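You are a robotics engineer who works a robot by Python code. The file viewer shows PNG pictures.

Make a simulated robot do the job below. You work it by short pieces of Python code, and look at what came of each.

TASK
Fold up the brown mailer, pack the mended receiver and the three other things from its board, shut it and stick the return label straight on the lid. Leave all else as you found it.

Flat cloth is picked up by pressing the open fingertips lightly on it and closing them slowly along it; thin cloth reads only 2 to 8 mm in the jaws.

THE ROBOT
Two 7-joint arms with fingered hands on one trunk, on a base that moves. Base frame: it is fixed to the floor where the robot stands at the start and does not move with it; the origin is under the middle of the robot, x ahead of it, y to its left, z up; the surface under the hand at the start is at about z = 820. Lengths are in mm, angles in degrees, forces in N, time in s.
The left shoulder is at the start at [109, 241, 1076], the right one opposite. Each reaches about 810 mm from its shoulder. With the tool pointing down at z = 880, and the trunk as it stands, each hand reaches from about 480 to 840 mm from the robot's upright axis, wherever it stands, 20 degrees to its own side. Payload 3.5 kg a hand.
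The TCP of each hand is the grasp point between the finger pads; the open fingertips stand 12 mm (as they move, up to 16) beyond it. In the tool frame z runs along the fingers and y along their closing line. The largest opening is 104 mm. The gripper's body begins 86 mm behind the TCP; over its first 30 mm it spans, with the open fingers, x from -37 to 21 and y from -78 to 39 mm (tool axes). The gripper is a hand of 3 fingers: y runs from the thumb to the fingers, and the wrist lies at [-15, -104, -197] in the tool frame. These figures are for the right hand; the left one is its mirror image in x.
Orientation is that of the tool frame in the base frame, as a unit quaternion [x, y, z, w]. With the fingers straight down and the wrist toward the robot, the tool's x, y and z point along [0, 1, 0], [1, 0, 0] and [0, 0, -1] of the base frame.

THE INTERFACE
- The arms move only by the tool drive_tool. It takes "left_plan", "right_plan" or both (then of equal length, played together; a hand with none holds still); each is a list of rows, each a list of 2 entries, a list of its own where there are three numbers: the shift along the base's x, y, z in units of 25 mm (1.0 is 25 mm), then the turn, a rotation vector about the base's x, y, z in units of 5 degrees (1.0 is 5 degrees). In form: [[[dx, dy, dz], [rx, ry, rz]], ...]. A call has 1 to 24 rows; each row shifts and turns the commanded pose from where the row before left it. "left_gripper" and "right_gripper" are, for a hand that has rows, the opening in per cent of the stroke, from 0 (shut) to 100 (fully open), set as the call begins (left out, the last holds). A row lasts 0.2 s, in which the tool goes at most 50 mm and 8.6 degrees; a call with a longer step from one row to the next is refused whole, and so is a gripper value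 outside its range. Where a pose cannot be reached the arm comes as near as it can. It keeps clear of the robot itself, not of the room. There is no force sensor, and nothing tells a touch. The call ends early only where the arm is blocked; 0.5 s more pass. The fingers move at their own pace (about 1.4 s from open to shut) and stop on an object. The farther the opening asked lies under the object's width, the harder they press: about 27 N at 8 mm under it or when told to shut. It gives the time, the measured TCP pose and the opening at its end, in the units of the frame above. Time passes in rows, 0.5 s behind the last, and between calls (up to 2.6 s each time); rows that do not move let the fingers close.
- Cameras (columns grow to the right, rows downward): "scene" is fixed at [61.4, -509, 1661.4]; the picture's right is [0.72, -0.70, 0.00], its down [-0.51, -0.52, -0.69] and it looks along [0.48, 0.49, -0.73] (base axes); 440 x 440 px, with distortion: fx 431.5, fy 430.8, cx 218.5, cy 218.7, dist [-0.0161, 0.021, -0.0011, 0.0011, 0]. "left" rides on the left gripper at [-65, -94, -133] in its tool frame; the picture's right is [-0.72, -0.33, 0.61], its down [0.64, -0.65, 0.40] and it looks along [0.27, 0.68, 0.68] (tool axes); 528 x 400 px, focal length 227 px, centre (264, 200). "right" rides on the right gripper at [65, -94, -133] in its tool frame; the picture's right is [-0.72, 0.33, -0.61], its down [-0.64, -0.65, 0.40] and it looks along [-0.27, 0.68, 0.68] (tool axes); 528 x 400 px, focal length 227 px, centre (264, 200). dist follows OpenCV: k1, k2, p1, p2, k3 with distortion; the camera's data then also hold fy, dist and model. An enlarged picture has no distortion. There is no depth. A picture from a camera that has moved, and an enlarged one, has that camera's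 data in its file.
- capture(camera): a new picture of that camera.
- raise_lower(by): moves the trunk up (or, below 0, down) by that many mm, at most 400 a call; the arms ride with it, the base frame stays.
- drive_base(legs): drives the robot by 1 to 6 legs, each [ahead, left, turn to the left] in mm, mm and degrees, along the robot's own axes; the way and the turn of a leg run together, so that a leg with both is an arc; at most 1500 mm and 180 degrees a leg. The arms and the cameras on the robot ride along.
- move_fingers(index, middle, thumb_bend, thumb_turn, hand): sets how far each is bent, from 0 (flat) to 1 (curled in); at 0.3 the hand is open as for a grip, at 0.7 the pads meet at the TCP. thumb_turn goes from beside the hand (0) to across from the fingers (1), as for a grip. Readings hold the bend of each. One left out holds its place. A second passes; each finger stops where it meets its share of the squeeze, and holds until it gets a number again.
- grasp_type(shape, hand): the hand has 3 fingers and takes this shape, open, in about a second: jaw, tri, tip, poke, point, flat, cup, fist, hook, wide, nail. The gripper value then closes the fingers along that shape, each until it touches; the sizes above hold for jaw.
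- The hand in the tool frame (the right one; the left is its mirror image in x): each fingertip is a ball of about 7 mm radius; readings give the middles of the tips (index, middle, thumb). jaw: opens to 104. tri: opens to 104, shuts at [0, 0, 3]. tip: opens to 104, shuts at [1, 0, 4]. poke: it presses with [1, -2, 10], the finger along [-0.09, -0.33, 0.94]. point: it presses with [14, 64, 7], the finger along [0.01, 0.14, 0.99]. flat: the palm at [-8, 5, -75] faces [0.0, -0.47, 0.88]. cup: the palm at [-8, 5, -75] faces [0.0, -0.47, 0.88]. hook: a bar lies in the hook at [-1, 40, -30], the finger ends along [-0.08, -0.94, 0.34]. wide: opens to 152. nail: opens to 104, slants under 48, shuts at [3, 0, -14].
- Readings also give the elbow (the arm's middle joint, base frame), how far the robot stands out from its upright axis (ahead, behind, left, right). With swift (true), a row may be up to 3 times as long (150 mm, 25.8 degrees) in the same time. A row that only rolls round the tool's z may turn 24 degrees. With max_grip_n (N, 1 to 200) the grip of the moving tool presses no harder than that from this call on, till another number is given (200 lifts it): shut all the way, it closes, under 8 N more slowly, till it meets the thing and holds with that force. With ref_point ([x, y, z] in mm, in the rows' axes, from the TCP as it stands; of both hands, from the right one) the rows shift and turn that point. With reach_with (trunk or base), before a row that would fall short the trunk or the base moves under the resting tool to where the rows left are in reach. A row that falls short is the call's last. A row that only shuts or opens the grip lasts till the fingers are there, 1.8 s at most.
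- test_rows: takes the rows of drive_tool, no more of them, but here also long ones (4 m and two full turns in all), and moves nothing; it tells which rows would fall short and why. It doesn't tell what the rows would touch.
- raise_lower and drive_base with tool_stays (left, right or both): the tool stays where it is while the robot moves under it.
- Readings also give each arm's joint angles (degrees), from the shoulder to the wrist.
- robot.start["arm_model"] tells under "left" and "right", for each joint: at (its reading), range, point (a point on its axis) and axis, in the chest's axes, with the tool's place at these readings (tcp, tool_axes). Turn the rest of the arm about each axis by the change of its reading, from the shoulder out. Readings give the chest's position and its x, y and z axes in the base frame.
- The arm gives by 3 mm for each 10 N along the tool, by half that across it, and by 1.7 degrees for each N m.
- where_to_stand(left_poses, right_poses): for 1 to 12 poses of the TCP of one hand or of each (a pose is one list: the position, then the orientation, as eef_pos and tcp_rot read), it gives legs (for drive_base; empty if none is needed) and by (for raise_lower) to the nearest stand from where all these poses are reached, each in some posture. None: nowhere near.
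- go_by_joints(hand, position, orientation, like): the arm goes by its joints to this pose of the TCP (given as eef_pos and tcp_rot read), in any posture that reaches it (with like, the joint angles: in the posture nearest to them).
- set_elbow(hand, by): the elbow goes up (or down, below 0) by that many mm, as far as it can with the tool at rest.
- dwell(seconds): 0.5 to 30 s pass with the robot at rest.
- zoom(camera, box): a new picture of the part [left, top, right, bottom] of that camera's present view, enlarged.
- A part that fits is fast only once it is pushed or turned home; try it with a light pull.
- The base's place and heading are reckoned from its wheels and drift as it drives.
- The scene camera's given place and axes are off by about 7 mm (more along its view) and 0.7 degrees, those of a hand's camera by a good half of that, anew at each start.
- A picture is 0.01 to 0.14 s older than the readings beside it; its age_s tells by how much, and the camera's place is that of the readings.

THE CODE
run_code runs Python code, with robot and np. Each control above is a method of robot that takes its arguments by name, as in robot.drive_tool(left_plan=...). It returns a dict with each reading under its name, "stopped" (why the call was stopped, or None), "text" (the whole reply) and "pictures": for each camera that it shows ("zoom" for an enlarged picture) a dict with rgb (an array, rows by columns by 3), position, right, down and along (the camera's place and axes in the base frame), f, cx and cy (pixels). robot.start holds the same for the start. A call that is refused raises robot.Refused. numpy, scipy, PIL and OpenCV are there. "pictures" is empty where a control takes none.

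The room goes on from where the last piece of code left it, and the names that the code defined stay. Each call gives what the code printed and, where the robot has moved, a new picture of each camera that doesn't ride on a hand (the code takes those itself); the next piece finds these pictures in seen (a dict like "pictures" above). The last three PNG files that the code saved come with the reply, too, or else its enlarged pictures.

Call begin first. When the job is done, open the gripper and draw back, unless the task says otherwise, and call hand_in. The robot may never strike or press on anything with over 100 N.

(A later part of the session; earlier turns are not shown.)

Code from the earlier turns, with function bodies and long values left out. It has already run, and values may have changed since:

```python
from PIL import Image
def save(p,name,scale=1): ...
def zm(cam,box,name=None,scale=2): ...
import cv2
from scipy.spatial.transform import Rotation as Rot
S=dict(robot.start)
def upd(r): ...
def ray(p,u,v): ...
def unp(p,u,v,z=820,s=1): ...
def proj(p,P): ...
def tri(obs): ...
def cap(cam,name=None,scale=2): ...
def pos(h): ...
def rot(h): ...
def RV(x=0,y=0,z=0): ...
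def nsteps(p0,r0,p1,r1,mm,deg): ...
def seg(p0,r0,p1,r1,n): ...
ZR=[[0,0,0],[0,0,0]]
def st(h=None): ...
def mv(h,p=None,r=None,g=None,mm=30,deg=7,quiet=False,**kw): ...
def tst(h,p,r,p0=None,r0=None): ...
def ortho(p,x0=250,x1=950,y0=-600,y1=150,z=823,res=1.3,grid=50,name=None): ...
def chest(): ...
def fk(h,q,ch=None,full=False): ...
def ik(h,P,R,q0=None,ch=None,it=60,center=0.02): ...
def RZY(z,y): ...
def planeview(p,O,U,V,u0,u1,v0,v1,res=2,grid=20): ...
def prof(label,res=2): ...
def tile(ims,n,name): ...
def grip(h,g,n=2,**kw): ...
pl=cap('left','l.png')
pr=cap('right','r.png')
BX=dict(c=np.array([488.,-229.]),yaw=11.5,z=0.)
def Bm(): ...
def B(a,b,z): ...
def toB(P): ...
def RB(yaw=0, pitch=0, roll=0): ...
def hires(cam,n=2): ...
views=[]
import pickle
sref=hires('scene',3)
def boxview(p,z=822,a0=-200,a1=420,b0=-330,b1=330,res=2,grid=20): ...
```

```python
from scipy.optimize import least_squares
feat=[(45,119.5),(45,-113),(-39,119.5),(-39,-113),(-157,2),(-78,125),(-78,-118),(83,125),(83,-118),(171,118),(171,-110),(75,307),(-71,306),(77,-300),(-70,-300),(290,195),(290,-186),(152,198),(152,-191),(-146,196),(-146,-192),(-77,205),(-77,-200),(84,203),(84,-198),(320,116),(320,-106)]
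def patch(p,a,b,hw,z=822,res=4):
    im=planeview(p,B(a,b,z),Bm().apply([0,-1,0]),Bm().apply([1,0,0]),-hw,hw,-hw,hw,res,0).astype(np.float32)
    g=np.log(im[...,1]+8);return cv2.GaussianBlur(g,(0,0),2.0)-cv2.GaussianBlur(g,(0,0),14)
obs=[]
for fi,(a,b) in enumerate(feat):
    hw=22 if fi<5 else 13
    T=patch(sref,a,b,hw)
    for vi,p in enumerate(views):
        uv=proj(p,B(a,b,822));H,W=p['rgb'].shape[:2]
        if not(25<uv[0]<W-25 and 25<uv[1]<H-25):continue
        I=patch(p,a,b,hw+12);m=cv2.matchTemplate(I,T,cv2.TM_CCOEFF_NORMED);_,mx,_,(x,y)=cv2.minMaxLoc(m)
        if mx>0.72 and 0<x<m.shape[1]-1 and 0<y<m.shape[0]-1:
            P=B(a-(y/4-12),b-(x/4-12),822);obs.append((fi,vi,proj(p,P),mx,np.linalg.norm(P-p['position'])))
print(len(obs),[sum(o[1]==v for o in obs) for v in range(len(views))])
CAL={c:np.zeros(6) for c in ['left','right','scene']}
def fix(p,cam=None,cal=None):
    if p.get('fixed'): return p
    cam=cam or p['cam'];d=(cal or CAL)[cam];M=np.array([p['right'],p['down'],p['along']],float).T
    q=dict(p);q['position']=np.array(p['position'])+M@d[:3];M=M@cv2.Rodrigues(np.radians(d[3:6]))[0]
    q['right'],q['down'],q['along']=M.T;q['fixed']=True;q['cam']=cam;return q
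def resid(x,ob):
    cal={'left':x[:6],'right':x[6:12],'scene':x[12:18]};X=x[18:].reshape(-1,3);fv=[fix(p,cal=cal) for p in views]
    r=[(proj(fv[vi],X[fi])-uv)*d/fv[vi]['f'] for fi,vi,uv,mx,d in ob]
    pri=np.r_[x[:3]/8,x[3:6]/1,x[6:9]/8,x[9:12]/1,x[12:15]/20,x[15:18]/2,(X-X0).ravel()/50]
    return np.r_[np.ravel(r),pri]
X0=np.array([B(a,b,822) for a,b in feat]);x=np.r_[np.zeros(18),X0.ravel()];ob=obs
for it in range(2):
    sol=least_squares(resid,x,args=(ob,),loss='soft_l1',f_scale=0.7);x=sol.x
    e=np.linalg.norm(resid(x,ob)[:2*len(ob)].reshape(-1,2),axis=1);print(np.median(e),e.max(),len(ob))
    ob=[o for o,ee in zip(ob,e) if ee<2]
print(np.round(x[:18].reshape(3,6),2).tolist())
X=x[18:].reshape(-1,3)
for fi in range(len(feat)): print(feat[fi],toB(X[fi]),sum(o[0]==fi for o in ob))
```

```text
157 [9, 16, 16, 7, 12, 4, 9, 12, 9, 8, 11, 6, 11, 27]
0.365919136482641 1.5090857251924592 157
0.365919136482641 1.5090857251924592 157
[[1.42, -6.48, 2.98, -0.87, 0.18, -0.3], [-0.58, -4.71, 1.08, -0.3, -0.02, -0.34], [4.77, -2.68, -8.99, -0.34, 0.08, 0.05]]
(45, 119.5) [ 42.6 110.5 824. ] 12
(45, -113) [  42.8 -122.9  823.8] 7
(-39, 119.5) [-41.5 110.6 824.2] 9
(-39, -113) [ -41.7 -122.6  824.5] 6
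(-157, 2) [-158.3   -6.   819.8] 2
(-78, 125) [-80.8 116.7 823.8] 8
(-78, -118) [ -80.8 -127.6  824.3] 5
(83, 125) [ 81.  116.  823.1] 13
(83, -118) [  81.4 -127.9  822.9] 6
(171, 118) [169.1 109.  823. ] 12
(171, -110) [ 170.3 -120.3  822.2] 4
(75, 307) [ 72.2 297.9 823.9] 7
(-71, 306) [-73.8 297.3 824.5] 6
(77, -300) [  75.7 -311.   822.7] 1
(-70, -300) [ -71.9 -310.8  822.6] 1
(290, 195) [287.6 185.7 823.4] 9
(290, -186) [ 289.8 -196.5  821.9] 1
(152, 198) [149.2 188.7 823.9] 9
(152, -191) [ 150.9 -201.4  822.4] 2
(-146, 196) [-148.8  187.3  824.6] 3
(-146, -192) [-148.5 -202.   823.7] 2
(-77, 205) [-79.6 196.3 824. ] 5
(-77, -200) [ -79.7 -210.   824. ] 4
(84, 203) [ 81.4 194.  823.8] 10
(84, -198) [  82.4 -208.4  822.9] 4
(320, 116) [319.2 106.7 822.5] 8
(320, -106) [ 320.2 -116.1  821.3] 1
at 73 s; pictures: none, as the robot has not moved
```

```python
CAL={'left':x[:6].copy(),'right':x[6:12].copy(),'scene':x[12:18].copy()}
BX['c']=B(0.4,-6,0)[:2];print(BX)
def cap(cam,name=None,scale=2):
    p=fix(robot.capture(camera=cam)['pictures'][cam],cam)
    if name: save(p,name,scale)
    return p
def zm(cam,box,name=None,scale=2):
    p=fix(robot.zoom(camera=cam,box=[int(round(v)) for v in box])['pictures']['zoom'],cam)
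    if name: save(p,name,scale)
    return p
def look(cam,P,mm=150,name=None,scale=2):
    p=cap(cam);uv=proj(p,P);hw=mm*p['f']/max(30,(np.array(P)-p['position'])@p['along']);H,W=p['rgb'].shape[:2]
    hx=min(hw,W/2);hy=min(hx*H/W,H/2)
    u=np.clip(uv[0],hx,W-hx);v=np.clip(uv[1],hy,H-hy)
    return zm(cam,[u-hx,v-hy,u+hx,v+hy],name,scale)
def tips(h): return rot(h).apply(np.array(S[h+'_fingertips']))+pos(h)
for yaw in [-50,-70,-90]:
    print(yaw,ik('left',B(20,110,833),RB(yaw))[:4])
for b in [-20,-60,-100]:
  for yaw in [0,30]:
    q=ik('right',B(-145,b,825),RB(yaw));print(b,yaw,q[:4],q[4][3])
mv('left',B(25,120,900),RB(-70))
mv('left',B(25,120,840),RB(-70))
for i in range(6):
    upd(robot.drive_tool(left_plan=[[[0,0,-2/25],[0,0,0]]]));print(toB(pos('left')),toB(tips('left'))[:,2],S['left_fingertips'])
for i in range(2):
    upd(robot.drive_tool(left_plan=[ZR]));print('hold',toB(pos('left')),toB(tips('left'))[:,2],S['left_fingertips'])
```

```text
{'c': array([ 489.6, -234.8]), 'yaw': 11.5, 'z': 0.0}
-50 (array([ 70.3,  21.4, -89.5,  82.7,  52.6, -43.3,  23.6]), np.float64(2.5579538487363607e-13), np.float64(9.69867500548442e-15), 44.39116259549816)
-70 (array([ 72.1,  20. , -89.5,  73.9,  80.2, -40.4, -16.8]), np.float64(9.947598300641403e-14), np.float64(1.9569521477386863e-14), 42.97855428359111)
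-90 (array([ 70.1,  14.6, -82. ,  60.5,  96.8, -52.8, -53.7]), np.float64(3.515571301265078e-13), np.float64(4.229201651723837e-14), 37.61975360452978)
-20 0 (array([ 59.8,  42.9, -99.3, 129.4,   9.9, -83.4,  93.9]), np.float64(8.038873388460929e-14), np.float64(1.580657550664766e-14), 14.62216364156356) [ 281.7 -591.5 1078.4]
-20 30 (array([ 62.3,  52.2, -98.9, 127.9,  16.7, -55.5,  64. ]), np.float64(1.797546735911271e-13), np.float64(1.4954142778146528e-14), 16.093313073403948) [ 266.6 -630.6 1105.3]
-60 0 (array([ 59.4,  51.4, -98.8, 131.2,   9.2, -77.2,  91.6]), np.float64(5.684341886080802e-14), np.float64(2.4903119270289473e-14), 12.771250951689893) [ 262.5 -628.3 1095.3]
-60 30 (array([ 62.2,  59.9, -98.6, 128.2,  18.2, -48.8,  60.2]), np.float64(1.7053025658242404e-13), np.float64(1.1233832235391737e-14), 15.798773927052451) [ 244.9 -660.  1122.9]
-100 0 (array([ 59.5,  59.6, -98.6, 131.9,   9.1, -70. ,  89.4]), np.float64(1.7053025658242404e-13), np.float64(2.906705444422782e-14), 12.148606177429969) [ 240.6 -659.8 1115.4]
-100 30 (array([ 62.4,  66.9, -98.6, 127.3,  21. , -41.6,  55.4]), np.float64(1.2710574864626038e-13), np.float64(1.9948640030818008e-14), 16.712046473633308) [ 222.3 -683.6 1141.2]
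left at [ 491.6 -110.7  899.9] err [ 1.4  1.5 -0.1] rot err 0.4 w 103.7 J [80.2, 23.9, -89.3, 80.8, 84.6, -45.9, -13.6]
left at [ 490.7 -112.9  842.3] err [ 0.5 -0.7  2.3] rot err 0.4 w 103.7 J [74.2, 21.2, -91.2, 74.2, 83.8, -39.6, -18.5]
[ 25.3 119.6 839.5] [837.1 836.5 837.5] [[-5.8, 57.6, 2.7], [10.5, 58.4, 3.3], [0.3, -58.6, 1.7]]
[ 25.3 119.9 837.1] [834.7 834.1 835.1] [[-5.8, 57.6, 2.7], [10.5, 58.4, 3.3], [0.3, -58.6, 1.7]]
[ 25.5 119.8 835.7] [833.2 832.6 833.8] [[-5.8, 57.6, 2.7], [10.5, 58.4, 3.3], [0.3, -58.6, 1.7]]
[ 25.1 117.8 835. ] [832.6 832.  833. ] [[-5.8, 57.6, 2.7], [10.5, 58.4, 3.3], [0.3, -58.6, 1.7]]
[ 25.3 117.5 834.5] [832.4 831.9 832.1] [[-5.8, 57.6, 2.7], [10.5, 58.4, 3.3], [0.3, -58.6, 1.7]]
[ 25.1 119.  832.8] [831.1 830.9 830.1] [[-5.8, 57.6, 2.7], [10.8, 58.6, 2.9], [0.3, -58.6, 1.7]]
hold [ 25.1 119.  832.9] [831.3 831.2 830.1] [[-5.8, 57.6, 2.7], [10.8, 58.6, 2.9], [0.3, -58.6, 1.7]]
hold [ 25.2 118.6 833.3] [831.8 830.5 830.8] [[-5.8, 57.6, 2.7], [10.0, 58.2, 4.1], [0.3, -59.9, 1.2]]
at 82 s; pictures: scene
```

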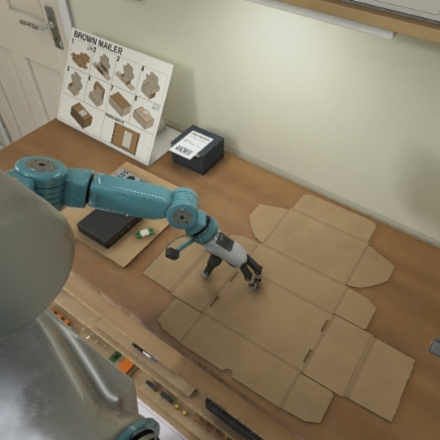

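```python
upd(robot.drive_tool(left_plan=[[[0,0,-2/25],[0,0,0]]]*2));print(toB(pos('left')),toB(tips('left'))[:,2],S['left_fingertips'],S['left_joint angles'])
for i in range(4):
    upd(robot.drive_tool(left_plan=[ZR]));print('hold',toB(pos('left')),toB(tips('left'))[:,2],S['left_fingertips'],S['left_joint angles'])
upd(robot.drive_tool(left_plan=[[[0,0,10/25],[0,0,0]]]*2));print('up20',toB(pos('left')),toB(tips('left'))[:,2],S['left_fingertips'])
for i in range(4):
    upd(robot.drive_tool(left_plan=[ZR]));print('hold',toB(pos('left')),fk('left',S['left_joint angles'])[0]-pos('left'))
```

```text
[ 25.  118.5 832.7] [831.6 830.8 829.8] [[-5.8, 57.6, 2.7], [11.3, 58.2, 3.7], [0.3, -59.9, 1.2]] [72.5, 21.2, -90.7, 73.2, 83.6, -37.6, -20.3]
hold [ 25.4 118.6 832.4] [831.2 831.1 830.8] [[-5.8, 57.6, 2.7], [11.3, 58.6, 3.0], [-0.1, -60.4, 0.0]] [72.5, 21.2, -90.7, 73.2, 83.6, -37.7, -20.2]
hold [ 26.  119.  832.2] [831.1 830.3 829.6] [[-5.8, 57.6, 2.7], [10.5, 60.3, 3.7], [-0.4, -61.1, 0.8]] [72.5, 21.3, -90.7, 73.3, 83.7, -37.7, -20.4]
hold [ 25.9 118.9 832.3] [831.3 830.5 830.3] [[-5.8, 57.6, 2.7], [10.5, 60.3, 3.7], [0.6, -60.5, 0.1]] [72.5, 21.3, -90.7, 73.3, 83.7, -37.7, -20.4]
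hold [ 26.  118.8 832.4] [831.4 830.6 830.4] [[-5.8, 57.6, 2.7], [10.5, 60.3, 3.7], [0.6, -60.5, 0.1]] [72.5, 21.3, -90.7, 73.3, 83.7, -37.7, -20.4]
up20 [ 23.7 119.3 844.8] [842.5 841.4 843.2] [[-5.8, 57.6, 2.7], [11.4, 59.2, 3.8], [0.6, -59.9, 1.2]]
hold [ 23.6 119.3 844.8] [1.2 1.1 2. ]
hold [ 23.5 119.2 844.7] [0.6 1.1 1.2]
hold [ 23.5 119.2 844.6] [0.7 1.1 1.3]
hold [ 23.4 119.1 844.6] [0.8 1.2 1.3]
at 90 s; pictures: scene
```

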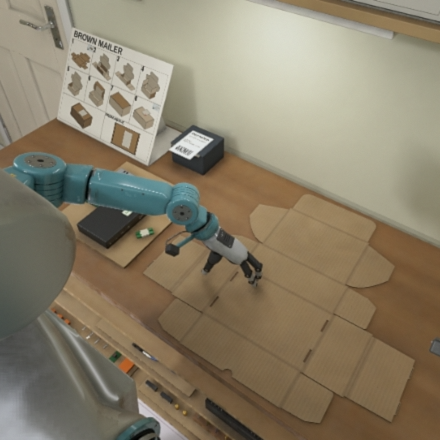

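```python
CMD={}
def sync(h=None):
    for k in (['left','right'] if h is None else [h]): CMD[k]=(pos(k),rot(k))
sync()
def rows_for(start,wps,mm,deg):
    p0,r0=start;rows=[]
    for p,r in wps:
        p=np.array(p,float);n=nsteps(p0,r0,p,r,mm,deg);rows+=seg(p0,r0,p,r,n);p0,r0=p,r
    return rows
def play(plans,grips={},**kw):
    n=max(len(v) for v in plans.values());plans={h:v+[ZR]*(n-len(v)) for h,v in plans.items()};ok=True
    for i in range(0,n,24):
        a={h+'_plan':v[i:i+24] for h,v in plans.items()}
        for h,g in grips.items():
            if g is not None:a[h+'_gripper']=g
        res=upd(robot.drive_tool(**a,**kw))
        if res['stopped'] or 'short' in res['text']:
            print('STOPPED',res['stopped'],'|',[l for l in res['text'].split('\n') if 'short' in l or 'block' in l])
            for h in plans: sync(h)
            raise RuntimeError('stopped')
        for h,v in plans.items():
            p,r=CMD[h]
            for d,w in v[i:i+24]: p=p+25*np.array(d);r=Rot.from_rotvec(np.radians(5*np.array(w)))*r
            CMD[h]=(p,r)
    return res
def rep(h):
    p,r=CMD[h];e=Bm().inv().apply(pos(h)-p)
    print(h,'B',toB(pos(h)),'err',e,'rot %.1f'%np.degrees((rot(h)*r.inv()).magnitude()),'w',S[h+'_grip_width'],'J',np.round(S[h+'_joint angles']).astype(int).tolist(),'elb',np.round(S[h+'_elbow']).astype(int).tolist())
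def path(h,wps,g=None,mm=30,deg=7,quiet=False,**kw):
    res=play({h:rows_for(CMD[h],wps,mm,deg)},{h:g},**kw)
    if not quiet: rep(h)
    return res
def mv(h,p=None,r=None,g=None,**kw):
    return path(h,[(CMD[h][0] if p is None else p,CMD[h][1] if r is None else r)],g,**kw)
def rel(h,a=0,b=0,z=0,**kw): return mv(h,CMD[h][0]+Bm().apply([a,b,z]),**kw)
def at(P,R,off): return (np.array(P,float)-R.apply(off),R)
def shape(h,s): return upd(robot.grasp_type(shape=s,hand=h))
def fing(h,**kw):
    r=upd(robot.move_fingers(hand=h,**kw));print(h,S[h+'_bend'],S[h+'_fingertips']);return r
shape('right','nail');grip('right',46);print(S['right_fingertips'])
fing('right',index=0.0,middle=0.0)
mv('right',B(-100,-120,950),RB(0))
mv('right',B(-150,-60,870),RB(0))
pl=cap('left','l.png')
```

```text
[[0.7, 31.2, -13.5], [-8.8, -3.9, -47.2], [0.9, -32.8, -13.1]]
right [0.32, 0.74, 0.38, 1.0] [[8.8, 61.9, -8.3], [-9.9, 13.1, -17.3], [0.9, -32.8, -13.1]]
right B [ -98.3 -119.8  950.8] err [1.7 0.2 0.8] rot 0.2 w 115.2 J [93, 65, -105, 138, 38, -70, 82] elb [253, -673, 1209]
right B [-148.8  -58.3  868.5] err [ 1.2  1.7 -1.5] rot 0.3 w 115.3 J [79, 51, -112, 139, 17, -80, 100] elb [293, -620, 1147]
at 99 s; pictures: scene, l.png
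```

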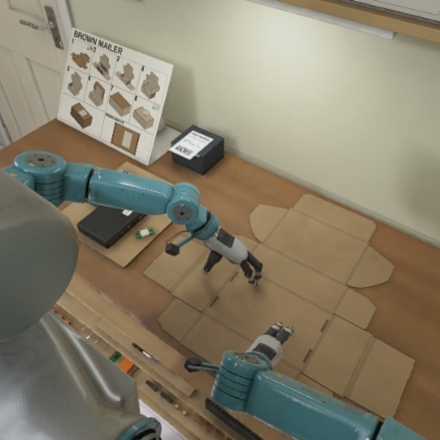

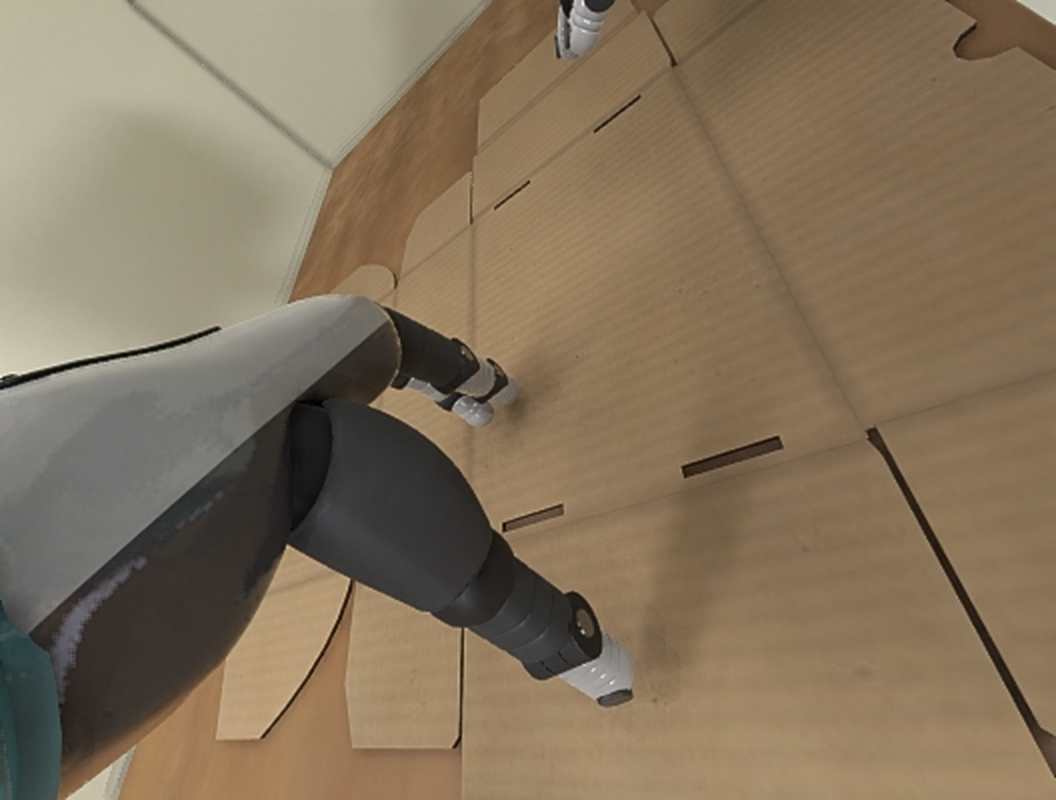

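```python
print(S['right_fingertips'],S['right_bend'])
mv('left',B(25,120,900),RB(-70))
mv('left',B(-100,110,880),RB(-90,50))
pl=cap('left','l.png')
T=tips('right')[2]
p=look('left',T,40)
M=rot('right').as_matrix()
Image.fromarray(planeview(p,T,M[:,1],-M[:,2],-45,25,-20,40,12,5)).save('a.png')
look('right',T,40,'r.png');
```

```text
[[11.6, 96.7, -26.1], [-10.9, 105.1, -20.0], [0.9, -32.8, -13.1]] [0.0, 0.01, 0.38, 1.0]
left B [ 26.3 120.5 899.5] err [ 1.3  0.5 -0.5] rot 0.4 w 101.3 J [80, 24, -90, 81, 84, -45, -13] elb [247, 175, 1148]
left B [-99.2 111.1 880.7] err [0.8 1.1 0.7] rot 0.3 w 101.3 J [32, 32, -52, 86, 134, -47, -99] elb [96, 194, 995]
at 102 s; pictures: scene, l.png, a.png, r.png
```

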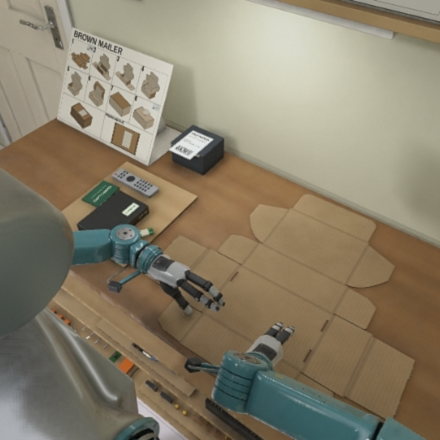

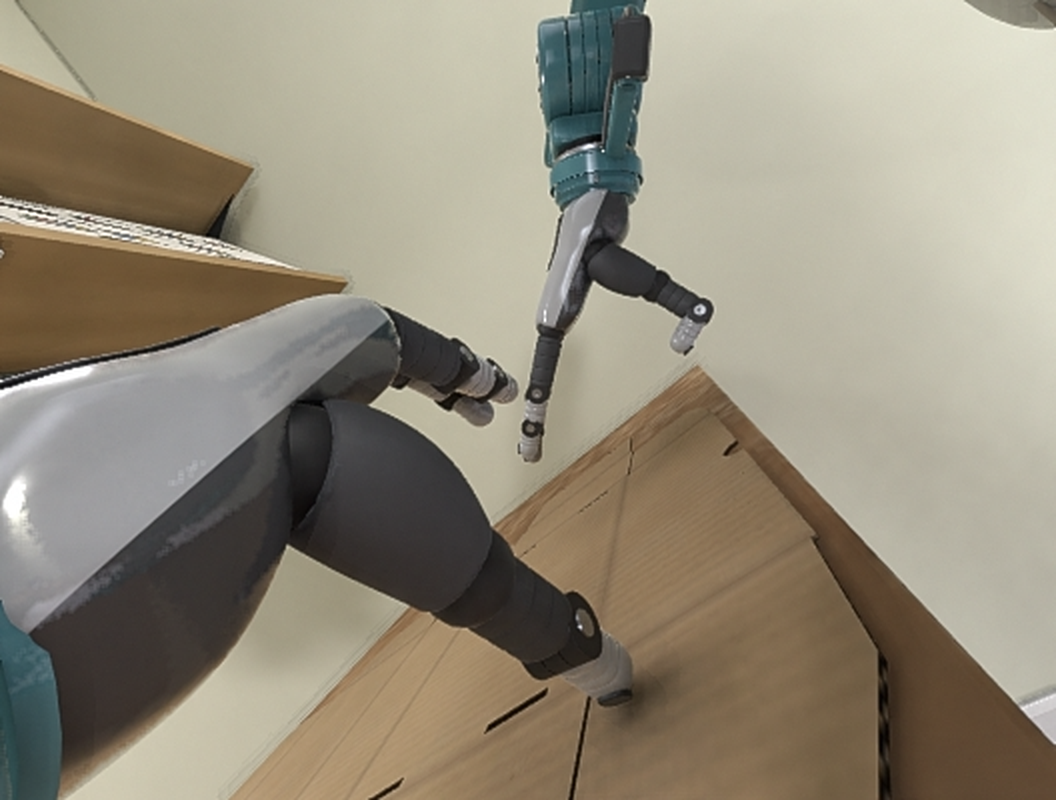

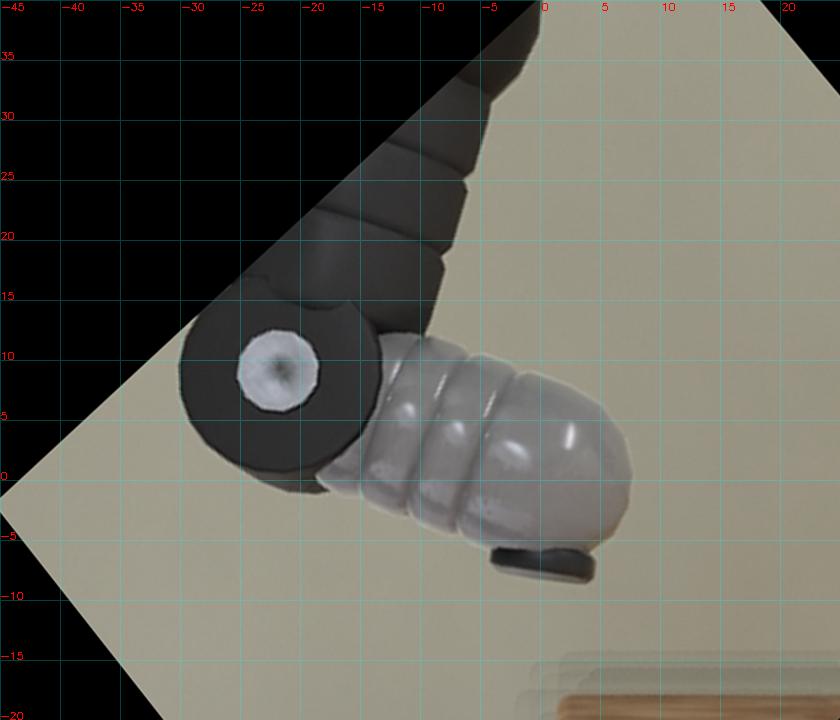

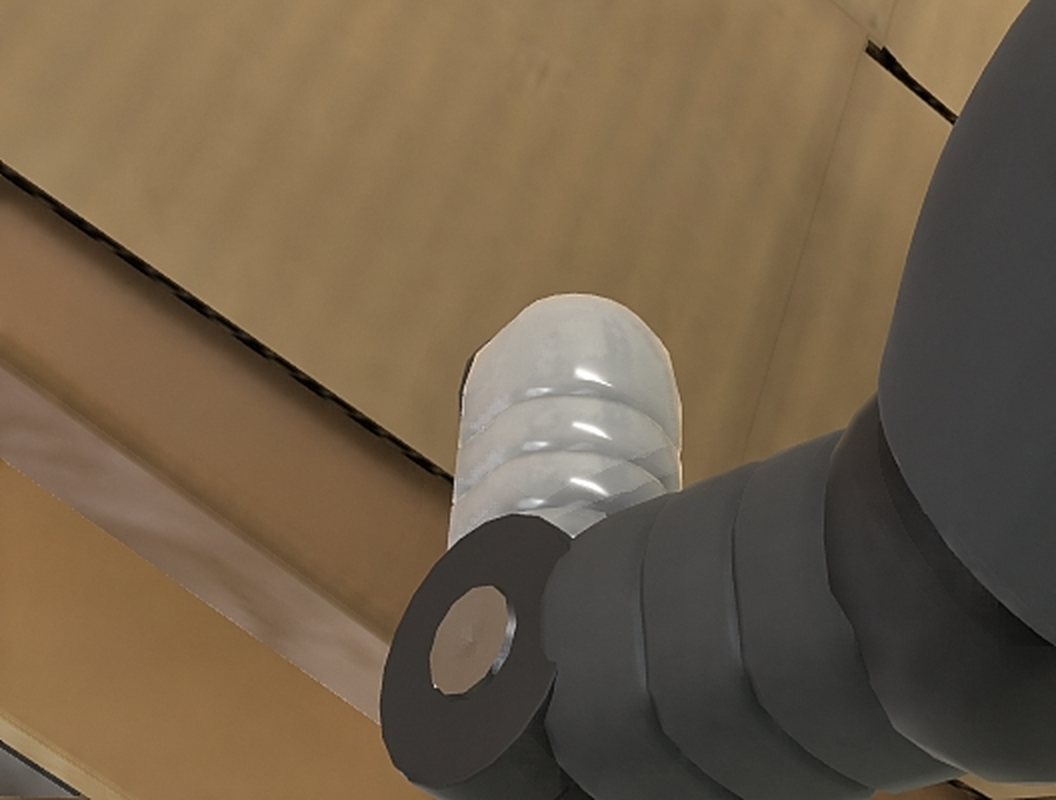

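```python
mv('left',B(-60,120,930),RB(-90,30))
mv('left',B(15,115,880),RB(-97))
mv('left',B(15,115,829),mm=15)
TH=np.array(S['right_fingertips'][2])
def thumb_prof(cam='left',h='right',hw=45,name='a.png',idx=2):
    T=tips(h)[idx];p=look(cam,T,hw*1.3);save(p,name,2);return p
path('right',[at(B(-175,-60,840),RB(0),TH)],mm=15)
for z in [833,831,829,827]:
    path('right',[at(B(-175,-60,z),RB(0),TH)],quiet=True);print(z,toB(tips('right')[2]),S['right_fingertips'][2],toB(fk('right',S['right_joint angles'])[0]))
thumb_prof();look('right',tips('right')[2],40,'r.png');
```

```text
left B [-59.7 119.5 929.5] err [ 0.3 -0.5 -0.5] rot 0.5 w 101.3 J [57, 38, -69, 95, 115, -40, -64] elb [167, 232, 1075]
left B [ 17.  117.5 880.3] err [2.  2.5 0.3] rot 0.3 w 101.3 J [76, 16, -84, 64, 103, -58, -58] elb [257, 137, 1127]
left B [ 15.8 115.2 832. ] err [0.8 0.2 3. ] rot 0.7 w 100.7 J [70, 13, -82, 56, 102, -56, -65] elb [250, 119, 1098]
right B [-142.8  -59.3  825.8] err [-0.6  1.6 -1.1] rot 0.3 w 115.3 J [72, 49, -114, 130, 10, -75, 101] elb [289, -615, 1130]
833 [-175.6  -58.6  832.7] [0.9, -32.8, -13.1] [-142.   -58.3  819.7]
831 [-174.4  -59.3  830.6] [0.9, -32.8, -13.1] [-141.3  -60.2  817.4]
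829 [-174.   -59.5  828.6] [0.9, -32.8, -13.1] [-141.7  -59.3  815.9]
827 [-175.3  -58.4  827.5] [0.9, -32.8, -13.1] [-142.1  -60.   814.7]
at 109 s; pictures: scene, a.png, r.png
```

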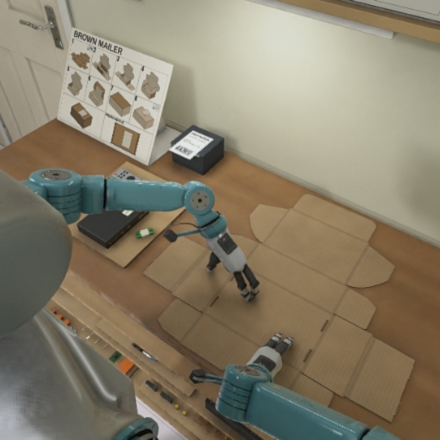

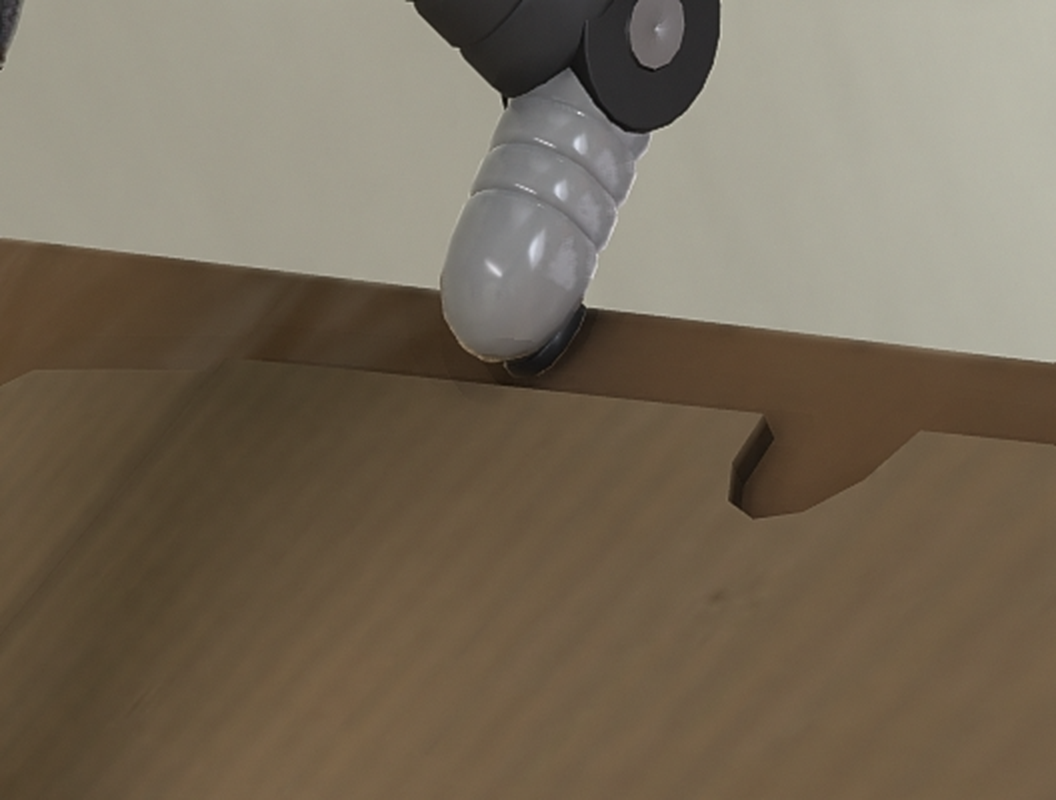

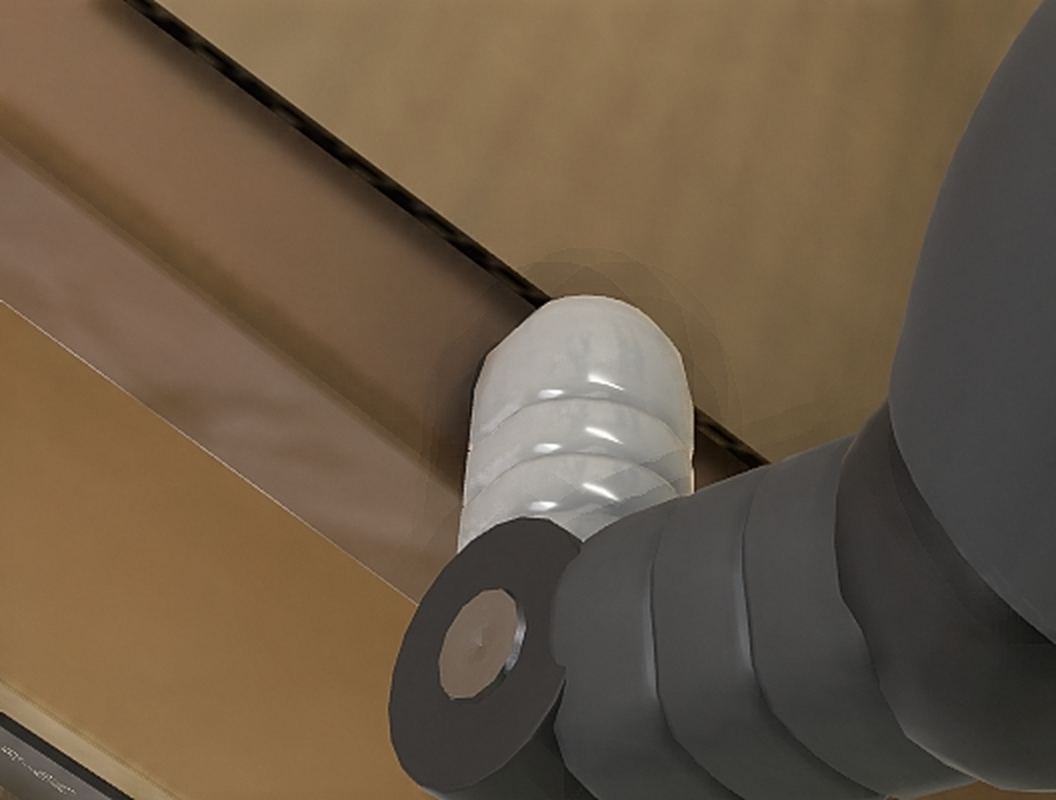

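```python
path('right',[at(B(-175,-60,826),RB(0),TH)],quiet=True)
ims=[]
for a in [-171,-168,-165]:
    path('right',[at(B(a,-60,826),RB(0),TH)],mm=2,quiet=True);print(a,toB(tips('right')[2]),S['right_fingertips'][2],toB(fk('right',S['right_joint angles'])[0]))
    ims.append(look('left',B(-168,-60,828),40)['rgb'])
ims.append(look('right',tips('right')[2],40)['rgb'])
tile(ims,2,'a.png')
```

```text
-171 [-172.8  -58.4  829. ] [0.1, -32.8, -13.8] [-139.1  -58.6  814.3]
-168 [-170.5  -58.9  828.5] [0.1, -32.8, -13.8] [-137.7  -59.1  814.4]
-165 [-169.5  -59.1  828.5] [-0.2, -33.5, -13.9] [-135.4  -59.1  815.1]
at 112 s; pictures: scene, a.png
```

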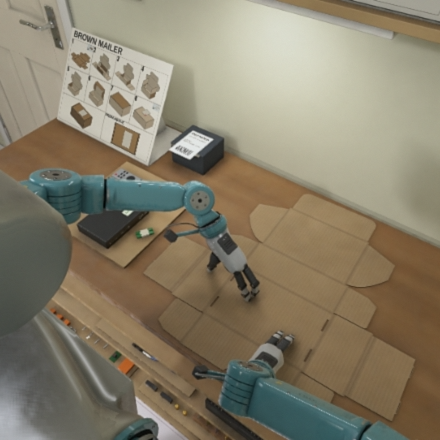

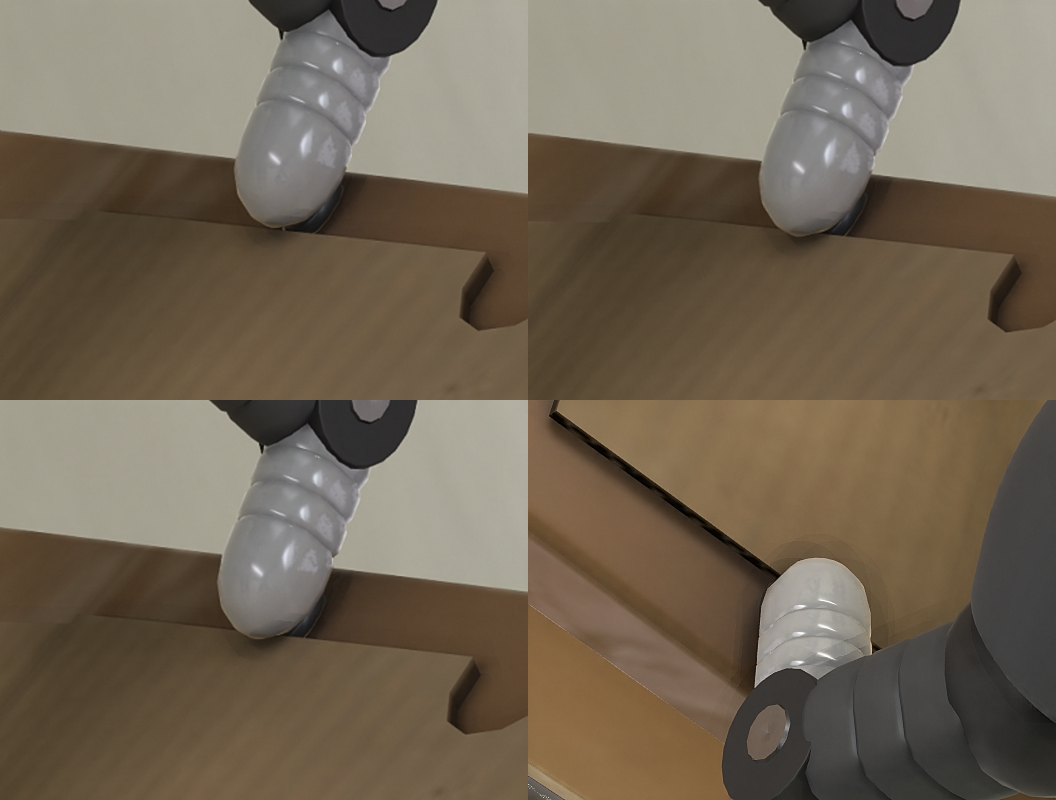

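```python
ims=[]
for a,z in [(-164.5,832),(-164,840),(-162.5,850)]:
    path('right',[at(B(a,-60,z),RB(0),TH)],mm=3,quiet=True);print(a,toB(tips('right')[2]),S['right_fingertips'][2],toB(fk('right',S['right_joint angles'])[0]))
    ims.append(look('left',B(-168,-60,828),70)['rgb'])
ims.append(cap('right')['rgb'])
tile(ims,2,'a.png')
```

```text
-164.5 [-168.2  -61.1  831.6] [-0.2, -33.5, -13.9] [-133.   -60.5  817.9]
-164 [-161.5  -60.6  840.4] [-0.1, -32.3, -13.8] [-128.7  -60.1  826.1]
-162.5 [-161.9  -61.1  849.7] [-0.1, -32.3, -13.8] [-127.9  -60.7  836.4]
at 116 s; pictures: scene, a.png
```

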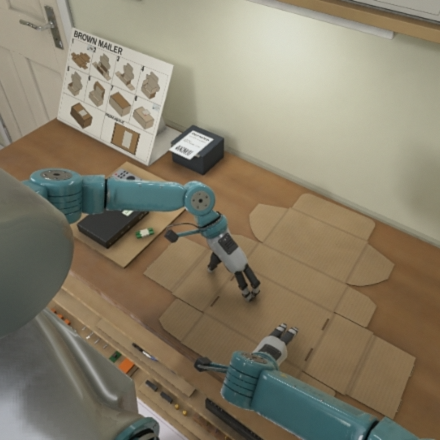

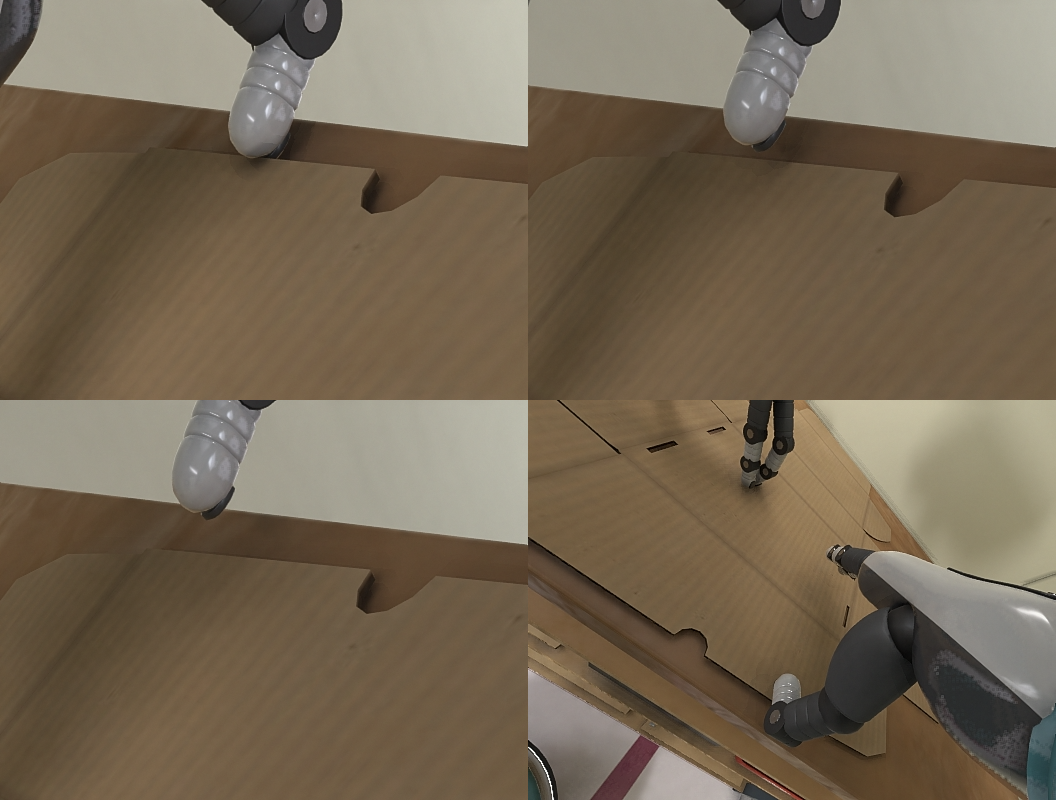

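```python
BX0=dict(c=BX['c'].copy(),yaw=BX['yaw'],z=0.)
srefF=fix(sref)
SL=[(42.2,116.6),(42.2,-116.6),(-42.2,116.6),(-42.2,-116.6)]
TPL={s:patch(srefF,s[0],s[1],22,823.5,3) for s in SL}
def locate(ps,search=25,apply=True,thr=0.6,keys=None):
    src=[];dst=[]
    for p in ps:
        for s in (keys or SL):
            I=patch(p,s[0],s[1],22+search,823.5,3);m=cv2.matchTemplate(I,TPL[s],cv2.TM_CCOEFF_NORMED);_,mx,_,(x,y)=cv2.minMaxLoc(m)
            d=(s[0]-(y/3-search),s[1]-(x/3-search))
            print(p['cam'],s,'->',np.round(d,1),'%.2f'%mx)
            if mx>thr: src.append(s);dst.append(d)
    src=np.array(src);dst=np.array(dst)
    if len(src)<2 or np.ptp(src,axis=0).max()<1: print('too few');return
    s0=src-src.mean(0);d0=dst-dst.mean(0);th=np.arctan2((s0[:,0]*d0[:,1]-s0[:,1]*d0[:,0]).sum(),(s0*d0).sum())
    Rm=np.array([[np.cos(th),-np.sin(th)],[np.sin(th),np.cos(th)]]);t=dst.mean(0)-Rm@src.mean(0)
    res=np.abs(src@Rm.T+t-dst).max();print('shift',t,'turn %.1f'%np.degrees(th),'res %.1f'%res)
    if apply and res<4: BX['c']=B(t[0],t[1],0)[:2];BX['yaw']+=np.degrees(th);print(BX)
mv('right',B(-100,-200,930),RB(0))
rel('left',z=1.5)
rel('left',a=-45,mm=6)
BX['c']=B(-45,0,0)[:2]
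p=look('scene',B(0,0,823),260,'a.png');locate([p,cap('right')])
```

```text
right B [-100.1 -199.7  928.5] err [-0.1  0.3 -1.5] rot 0.4 w 115.4 J [93, 79, -110, 132, 38, -55, 69] elb [194, -711, 1213]
left B [ 16.1 114.4 833.4] err [ 1.1 -0.6  2.9] rot 0.9 w 104.3 J [70, 13, -82, 57, 102, -56, -64] elb [254, 121, 1101]
left B [-28.2 114.7 833.5] err [ 1.8 -0.3  3. ] rot 0.9 w 104.3 J [70, 20, -87, 74, 97, -50, -53] elb [237, 153, 1103]
scene (42.2, 116.6) -> [ 17.2 115.6] 0.44
scene (42.2, -116.6) -> [  17.2 -117.6] 0.60
scene (-42.2, 116.6) -> [-65.2 118.3] 0.64
scene (-42.2, -116.6) -> [-51.5 -93.6] 0.24
right (42.2, 116.6) -> [ 67.2 129.3] 0.39
right (42.2, -116.6) -> [  17.2 -117.9] 0.60
right (-42.2, 116.6) -> [-36.9 105.9] 0.09
right (-42.2, -116.6) -> [ -67.2 -121.3] 0.54
shift [-24.    0.3] turn -0.6 res 0.9
{'c': array([ 421.9, -248.2]), 'yaw': np.float64(10.86059829663595), 'z': 0.0}
at 120 s; pictures: scene, a.png
```

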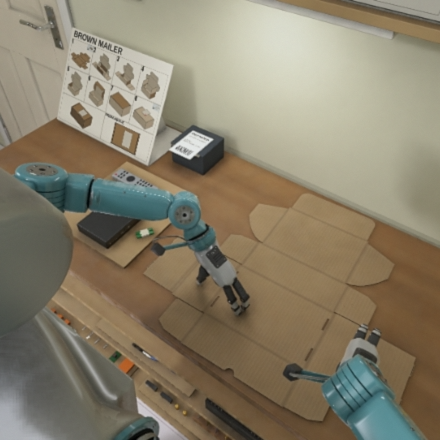

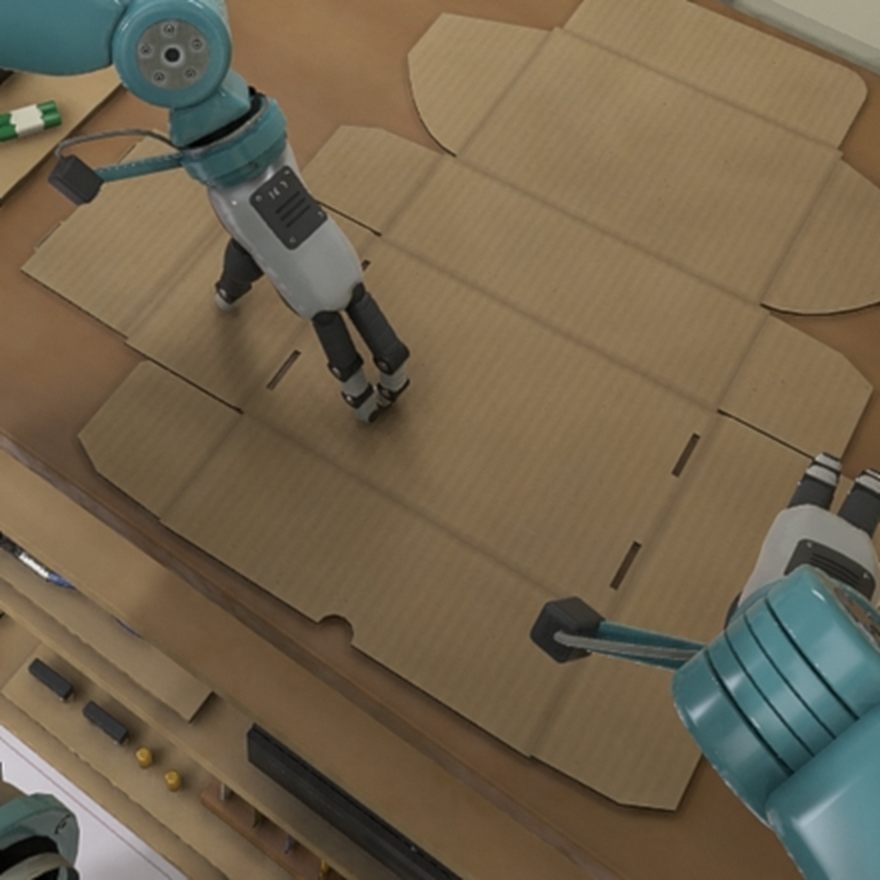

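```python
BX.update(c=BX0['c'].copy(),yaw=BX0['yaw'])
rel('left',z=50)
p=look('scene',B(0,0,823),260);locate([p],thr=0.7)
shape('left','flat');fing('left',index=0.1,middle=0.04);upd(robot.dwell(seconds=1));print(S['left_fingertips'],S['left_bend'])
```

```text
left B [-29.7 116.6 881.1] err [0.3 1.6 0.6] rot 0.3 w 104.3 J [75, 23, -87, 80, 98, -53, -46] elb [245, 169, 1128]
scene (42.2, 116.6) -> [ 67.2 125.9] 0.34
scene (42.2, -116.6) -> [  46.2 -116.6] 0.99
scene (-42.2, 116.6) -> [-40.5 115.6] 0.98
scene (-42.2, -116.6) -> [ -37.9 -117.6] 0.99
shift [ 2.9 -0.5] turn 0.6 res 0.2
{'c': array([ 492.5, -234.7]), 'yaw': np.float64(12.12202027142593), 'z': 0.0}
left [0.09, 0.04, 0.32, 0.0] [[-10.1, 85.5, -12.3], [10.7, 100.1, -14.5], [-41.0, 57.0, -46.7]]
[[-10.1, 85.5, -12.3], [10.7, 100.1, -14.5], [-41.0, 57.0, -46.7]] [0.09, 0.04, 0.32, 0.0]
at 124 s; pictures: scene, 225_zoom.png
```

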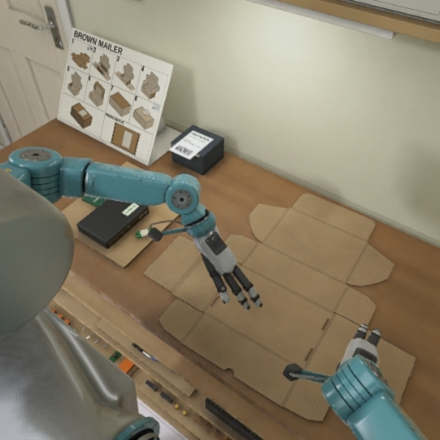

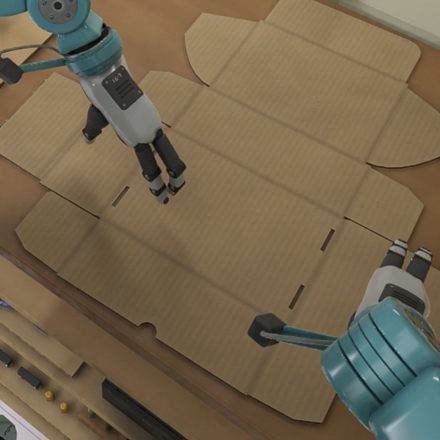

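```python
PL=np.mean(np.array(S['left_fingertips'][:2]),0)
R=RB(-50,-8)
path('left',[at(B(40,10,860),R,PL)])
for z in [834,831,828,826]:
    path('left',[at(B(40,10,z),R,PL)],quiet=True);print(z,toB(tips('left'))[:2].ravel(),S['left_fingertips'][:2],toB(pos('left'))[2]-toB(CMD['left'][0])[2])
rel('left',a=-20,mm=5)
p=look('scene',B(0,0,823),260,'a.png');locate([p],thr=0.8,search=30)
```

```text
left B [-20.1  82.1 859.7] err [0.4 0.4 0.1] rot 0.3 w 39.2 J [77, 15, -94, 86, 56, -54, 33] elb [261, 132, 1128]
834 [ 28.6   9.4 834.8  54.   11.6 835. ] [[-10.1, 85.5, -12.3], [10.7, 100.1, -14.5]] 1.0543283520430577
831 [ 28.2  10.3 831.   53.6  12.5 831.2] [[-10.1, 85.5, -12.3], [10.7, 100.1, -14.5]] 0.3543283520430123
828 [ 29.6  10.4 829.1  55.   12.5 829.4] [[-10.1, 85.5, -12.3], [10.7, 100.1, -14.5]] 0.954328352043035
826 [ 30.1   9.8 829.9  54.5  11.8 828.6] [[-9.4, 85.9, -13.4], [10.5, 100.2, -13.9]] 2.3543283520430123
left B [-39.1  83.3 824.5] err [ 1.4  1.7 -1.1] rot 0.5 w 39.0 J [73, 15, -97, 86, 51, -52, 37] elb [253, 132, 1114]
scene (42.2, 116.6) -> [ 65.5 122.9] 0.19
scene (42.2, -116.6) -> [  41.2 -116.6] 0.99
scene (-42.2, 116.6) -> [-43.5 116.6] 0.98
scene (-42.2, -116.6) -> [ -43.2 -116.6] 0.99
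shift [-1.2  0. ] turn 0.1 res 0.1
{'c': array([ 491.4, -235. ]), 'yaw': np.float64(12.194416462734338), 'z': 0.0}
at 129 s; pictures: scene, a.png
```

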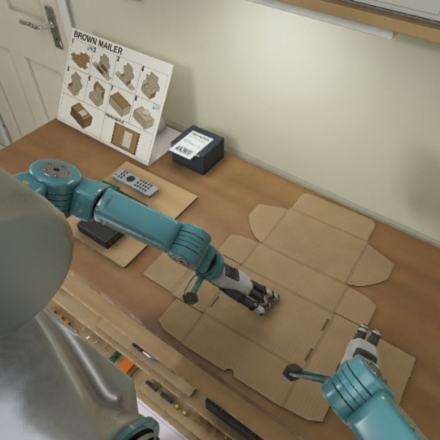

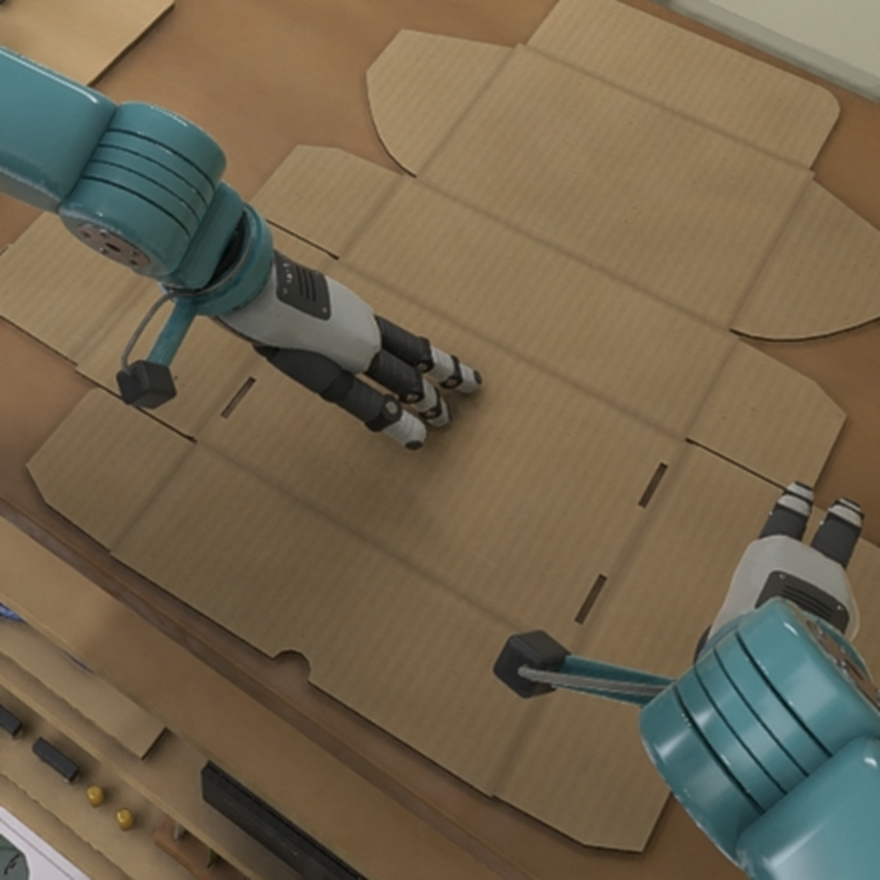

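```python
print(toB(tips('left'))[:2].ravel(),S['left_fingertips'][:2])
for i in range(3):
    rel('left',z=-2.5);print(toB(tips('left'))[:2].ravel(),S['left_fingertips'][:2],S['left_bend'])
rel('left',a=-20,mm=4);print(toB(tips('left'))[:2].ravel(),S['left_fingertips'][:2],S['left_bend'])
p=look('scene',B(0,0,823),260,'a.png');locate([p],thr=0.8,search=30)
```

```text
[ 11.5  10.5 826.3  40.1   7.  830.3] [[-9.4, 86.4, -13.7], [10.2, 106.8, -20.4]]
left B [-37.5  82.8 824.5] err [1.8 1.2 1.4] rot 0.9 w 39.1 J [73, 15, -97, 87, 50, -51, 37] elb [250, 130, 1110]
[ 10.3  10.  826.6  40.8   7.4 829.9] [[-10.8, 85.5, -13.0], [10.8, 106.6, -18.9]] [0.09, 0.0, 0.33, 0.03]
left B [-37.7  84.1 822.2] err [1.5 2.4 1.6] rot 0.7 w 39.0 J [73, 15, -97, 86, 50, -51, 37] elb [253, 133, 1108]
[ 15.5   4.2 831.1  41.9   7.6 829.5] [[-11.1, 93.4, -21.1], [11.3, 108.0, -21.4]] [0.01, 0.0, 0.32, 0.0]
left B [-35.9  79.9 823.8] err [ 3.3 -1.7  5.7] rot 1.4 w 38.8 J [73, 15, -97, 86, 50, -51, 37] elb [254, 129, 1109]
[ 13.2   7.9 827.   42.1   5.3 829. ] [[-8.9, 85.8, -13.2], [11.6, 106.0, -17.5]] [0.1, 0.0, 0.32, 0.0]
left B [-54.2  81.1 824.3] err [ 5.  -0.5  6.2] rot 1.9 w 36.1 J [72, 17, -97, 91, 45, -53, 41] elb [248, 134, 1102]
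[ -5.7   1.  831.5  21.9   9.4 828.1] [[-15.0, 91.1, -17.2], [11.4, 103.0, -14.9]] [0.04, 0.04, 0.32, 0.01]
scene (42.2, 116.6) -> [ 39.9 117.9] 0.40
scene (42.2, -116.6) -> [  39.5 -115.6] 0.99
scene (-42.2, 116.6) -> [-58.9 117.9] 0.56
scene (-42.2, -116.6) -> [ -44.9 -115.3] 0.99
shift [-2.2  1.2] turn -0.2 res 0.0
{'c': array([ 489. , -234.3]), 'yaw': np.float64(11.968130990327197), 'z': 0.0}
at 133 s; pictures: scene, a.png
```

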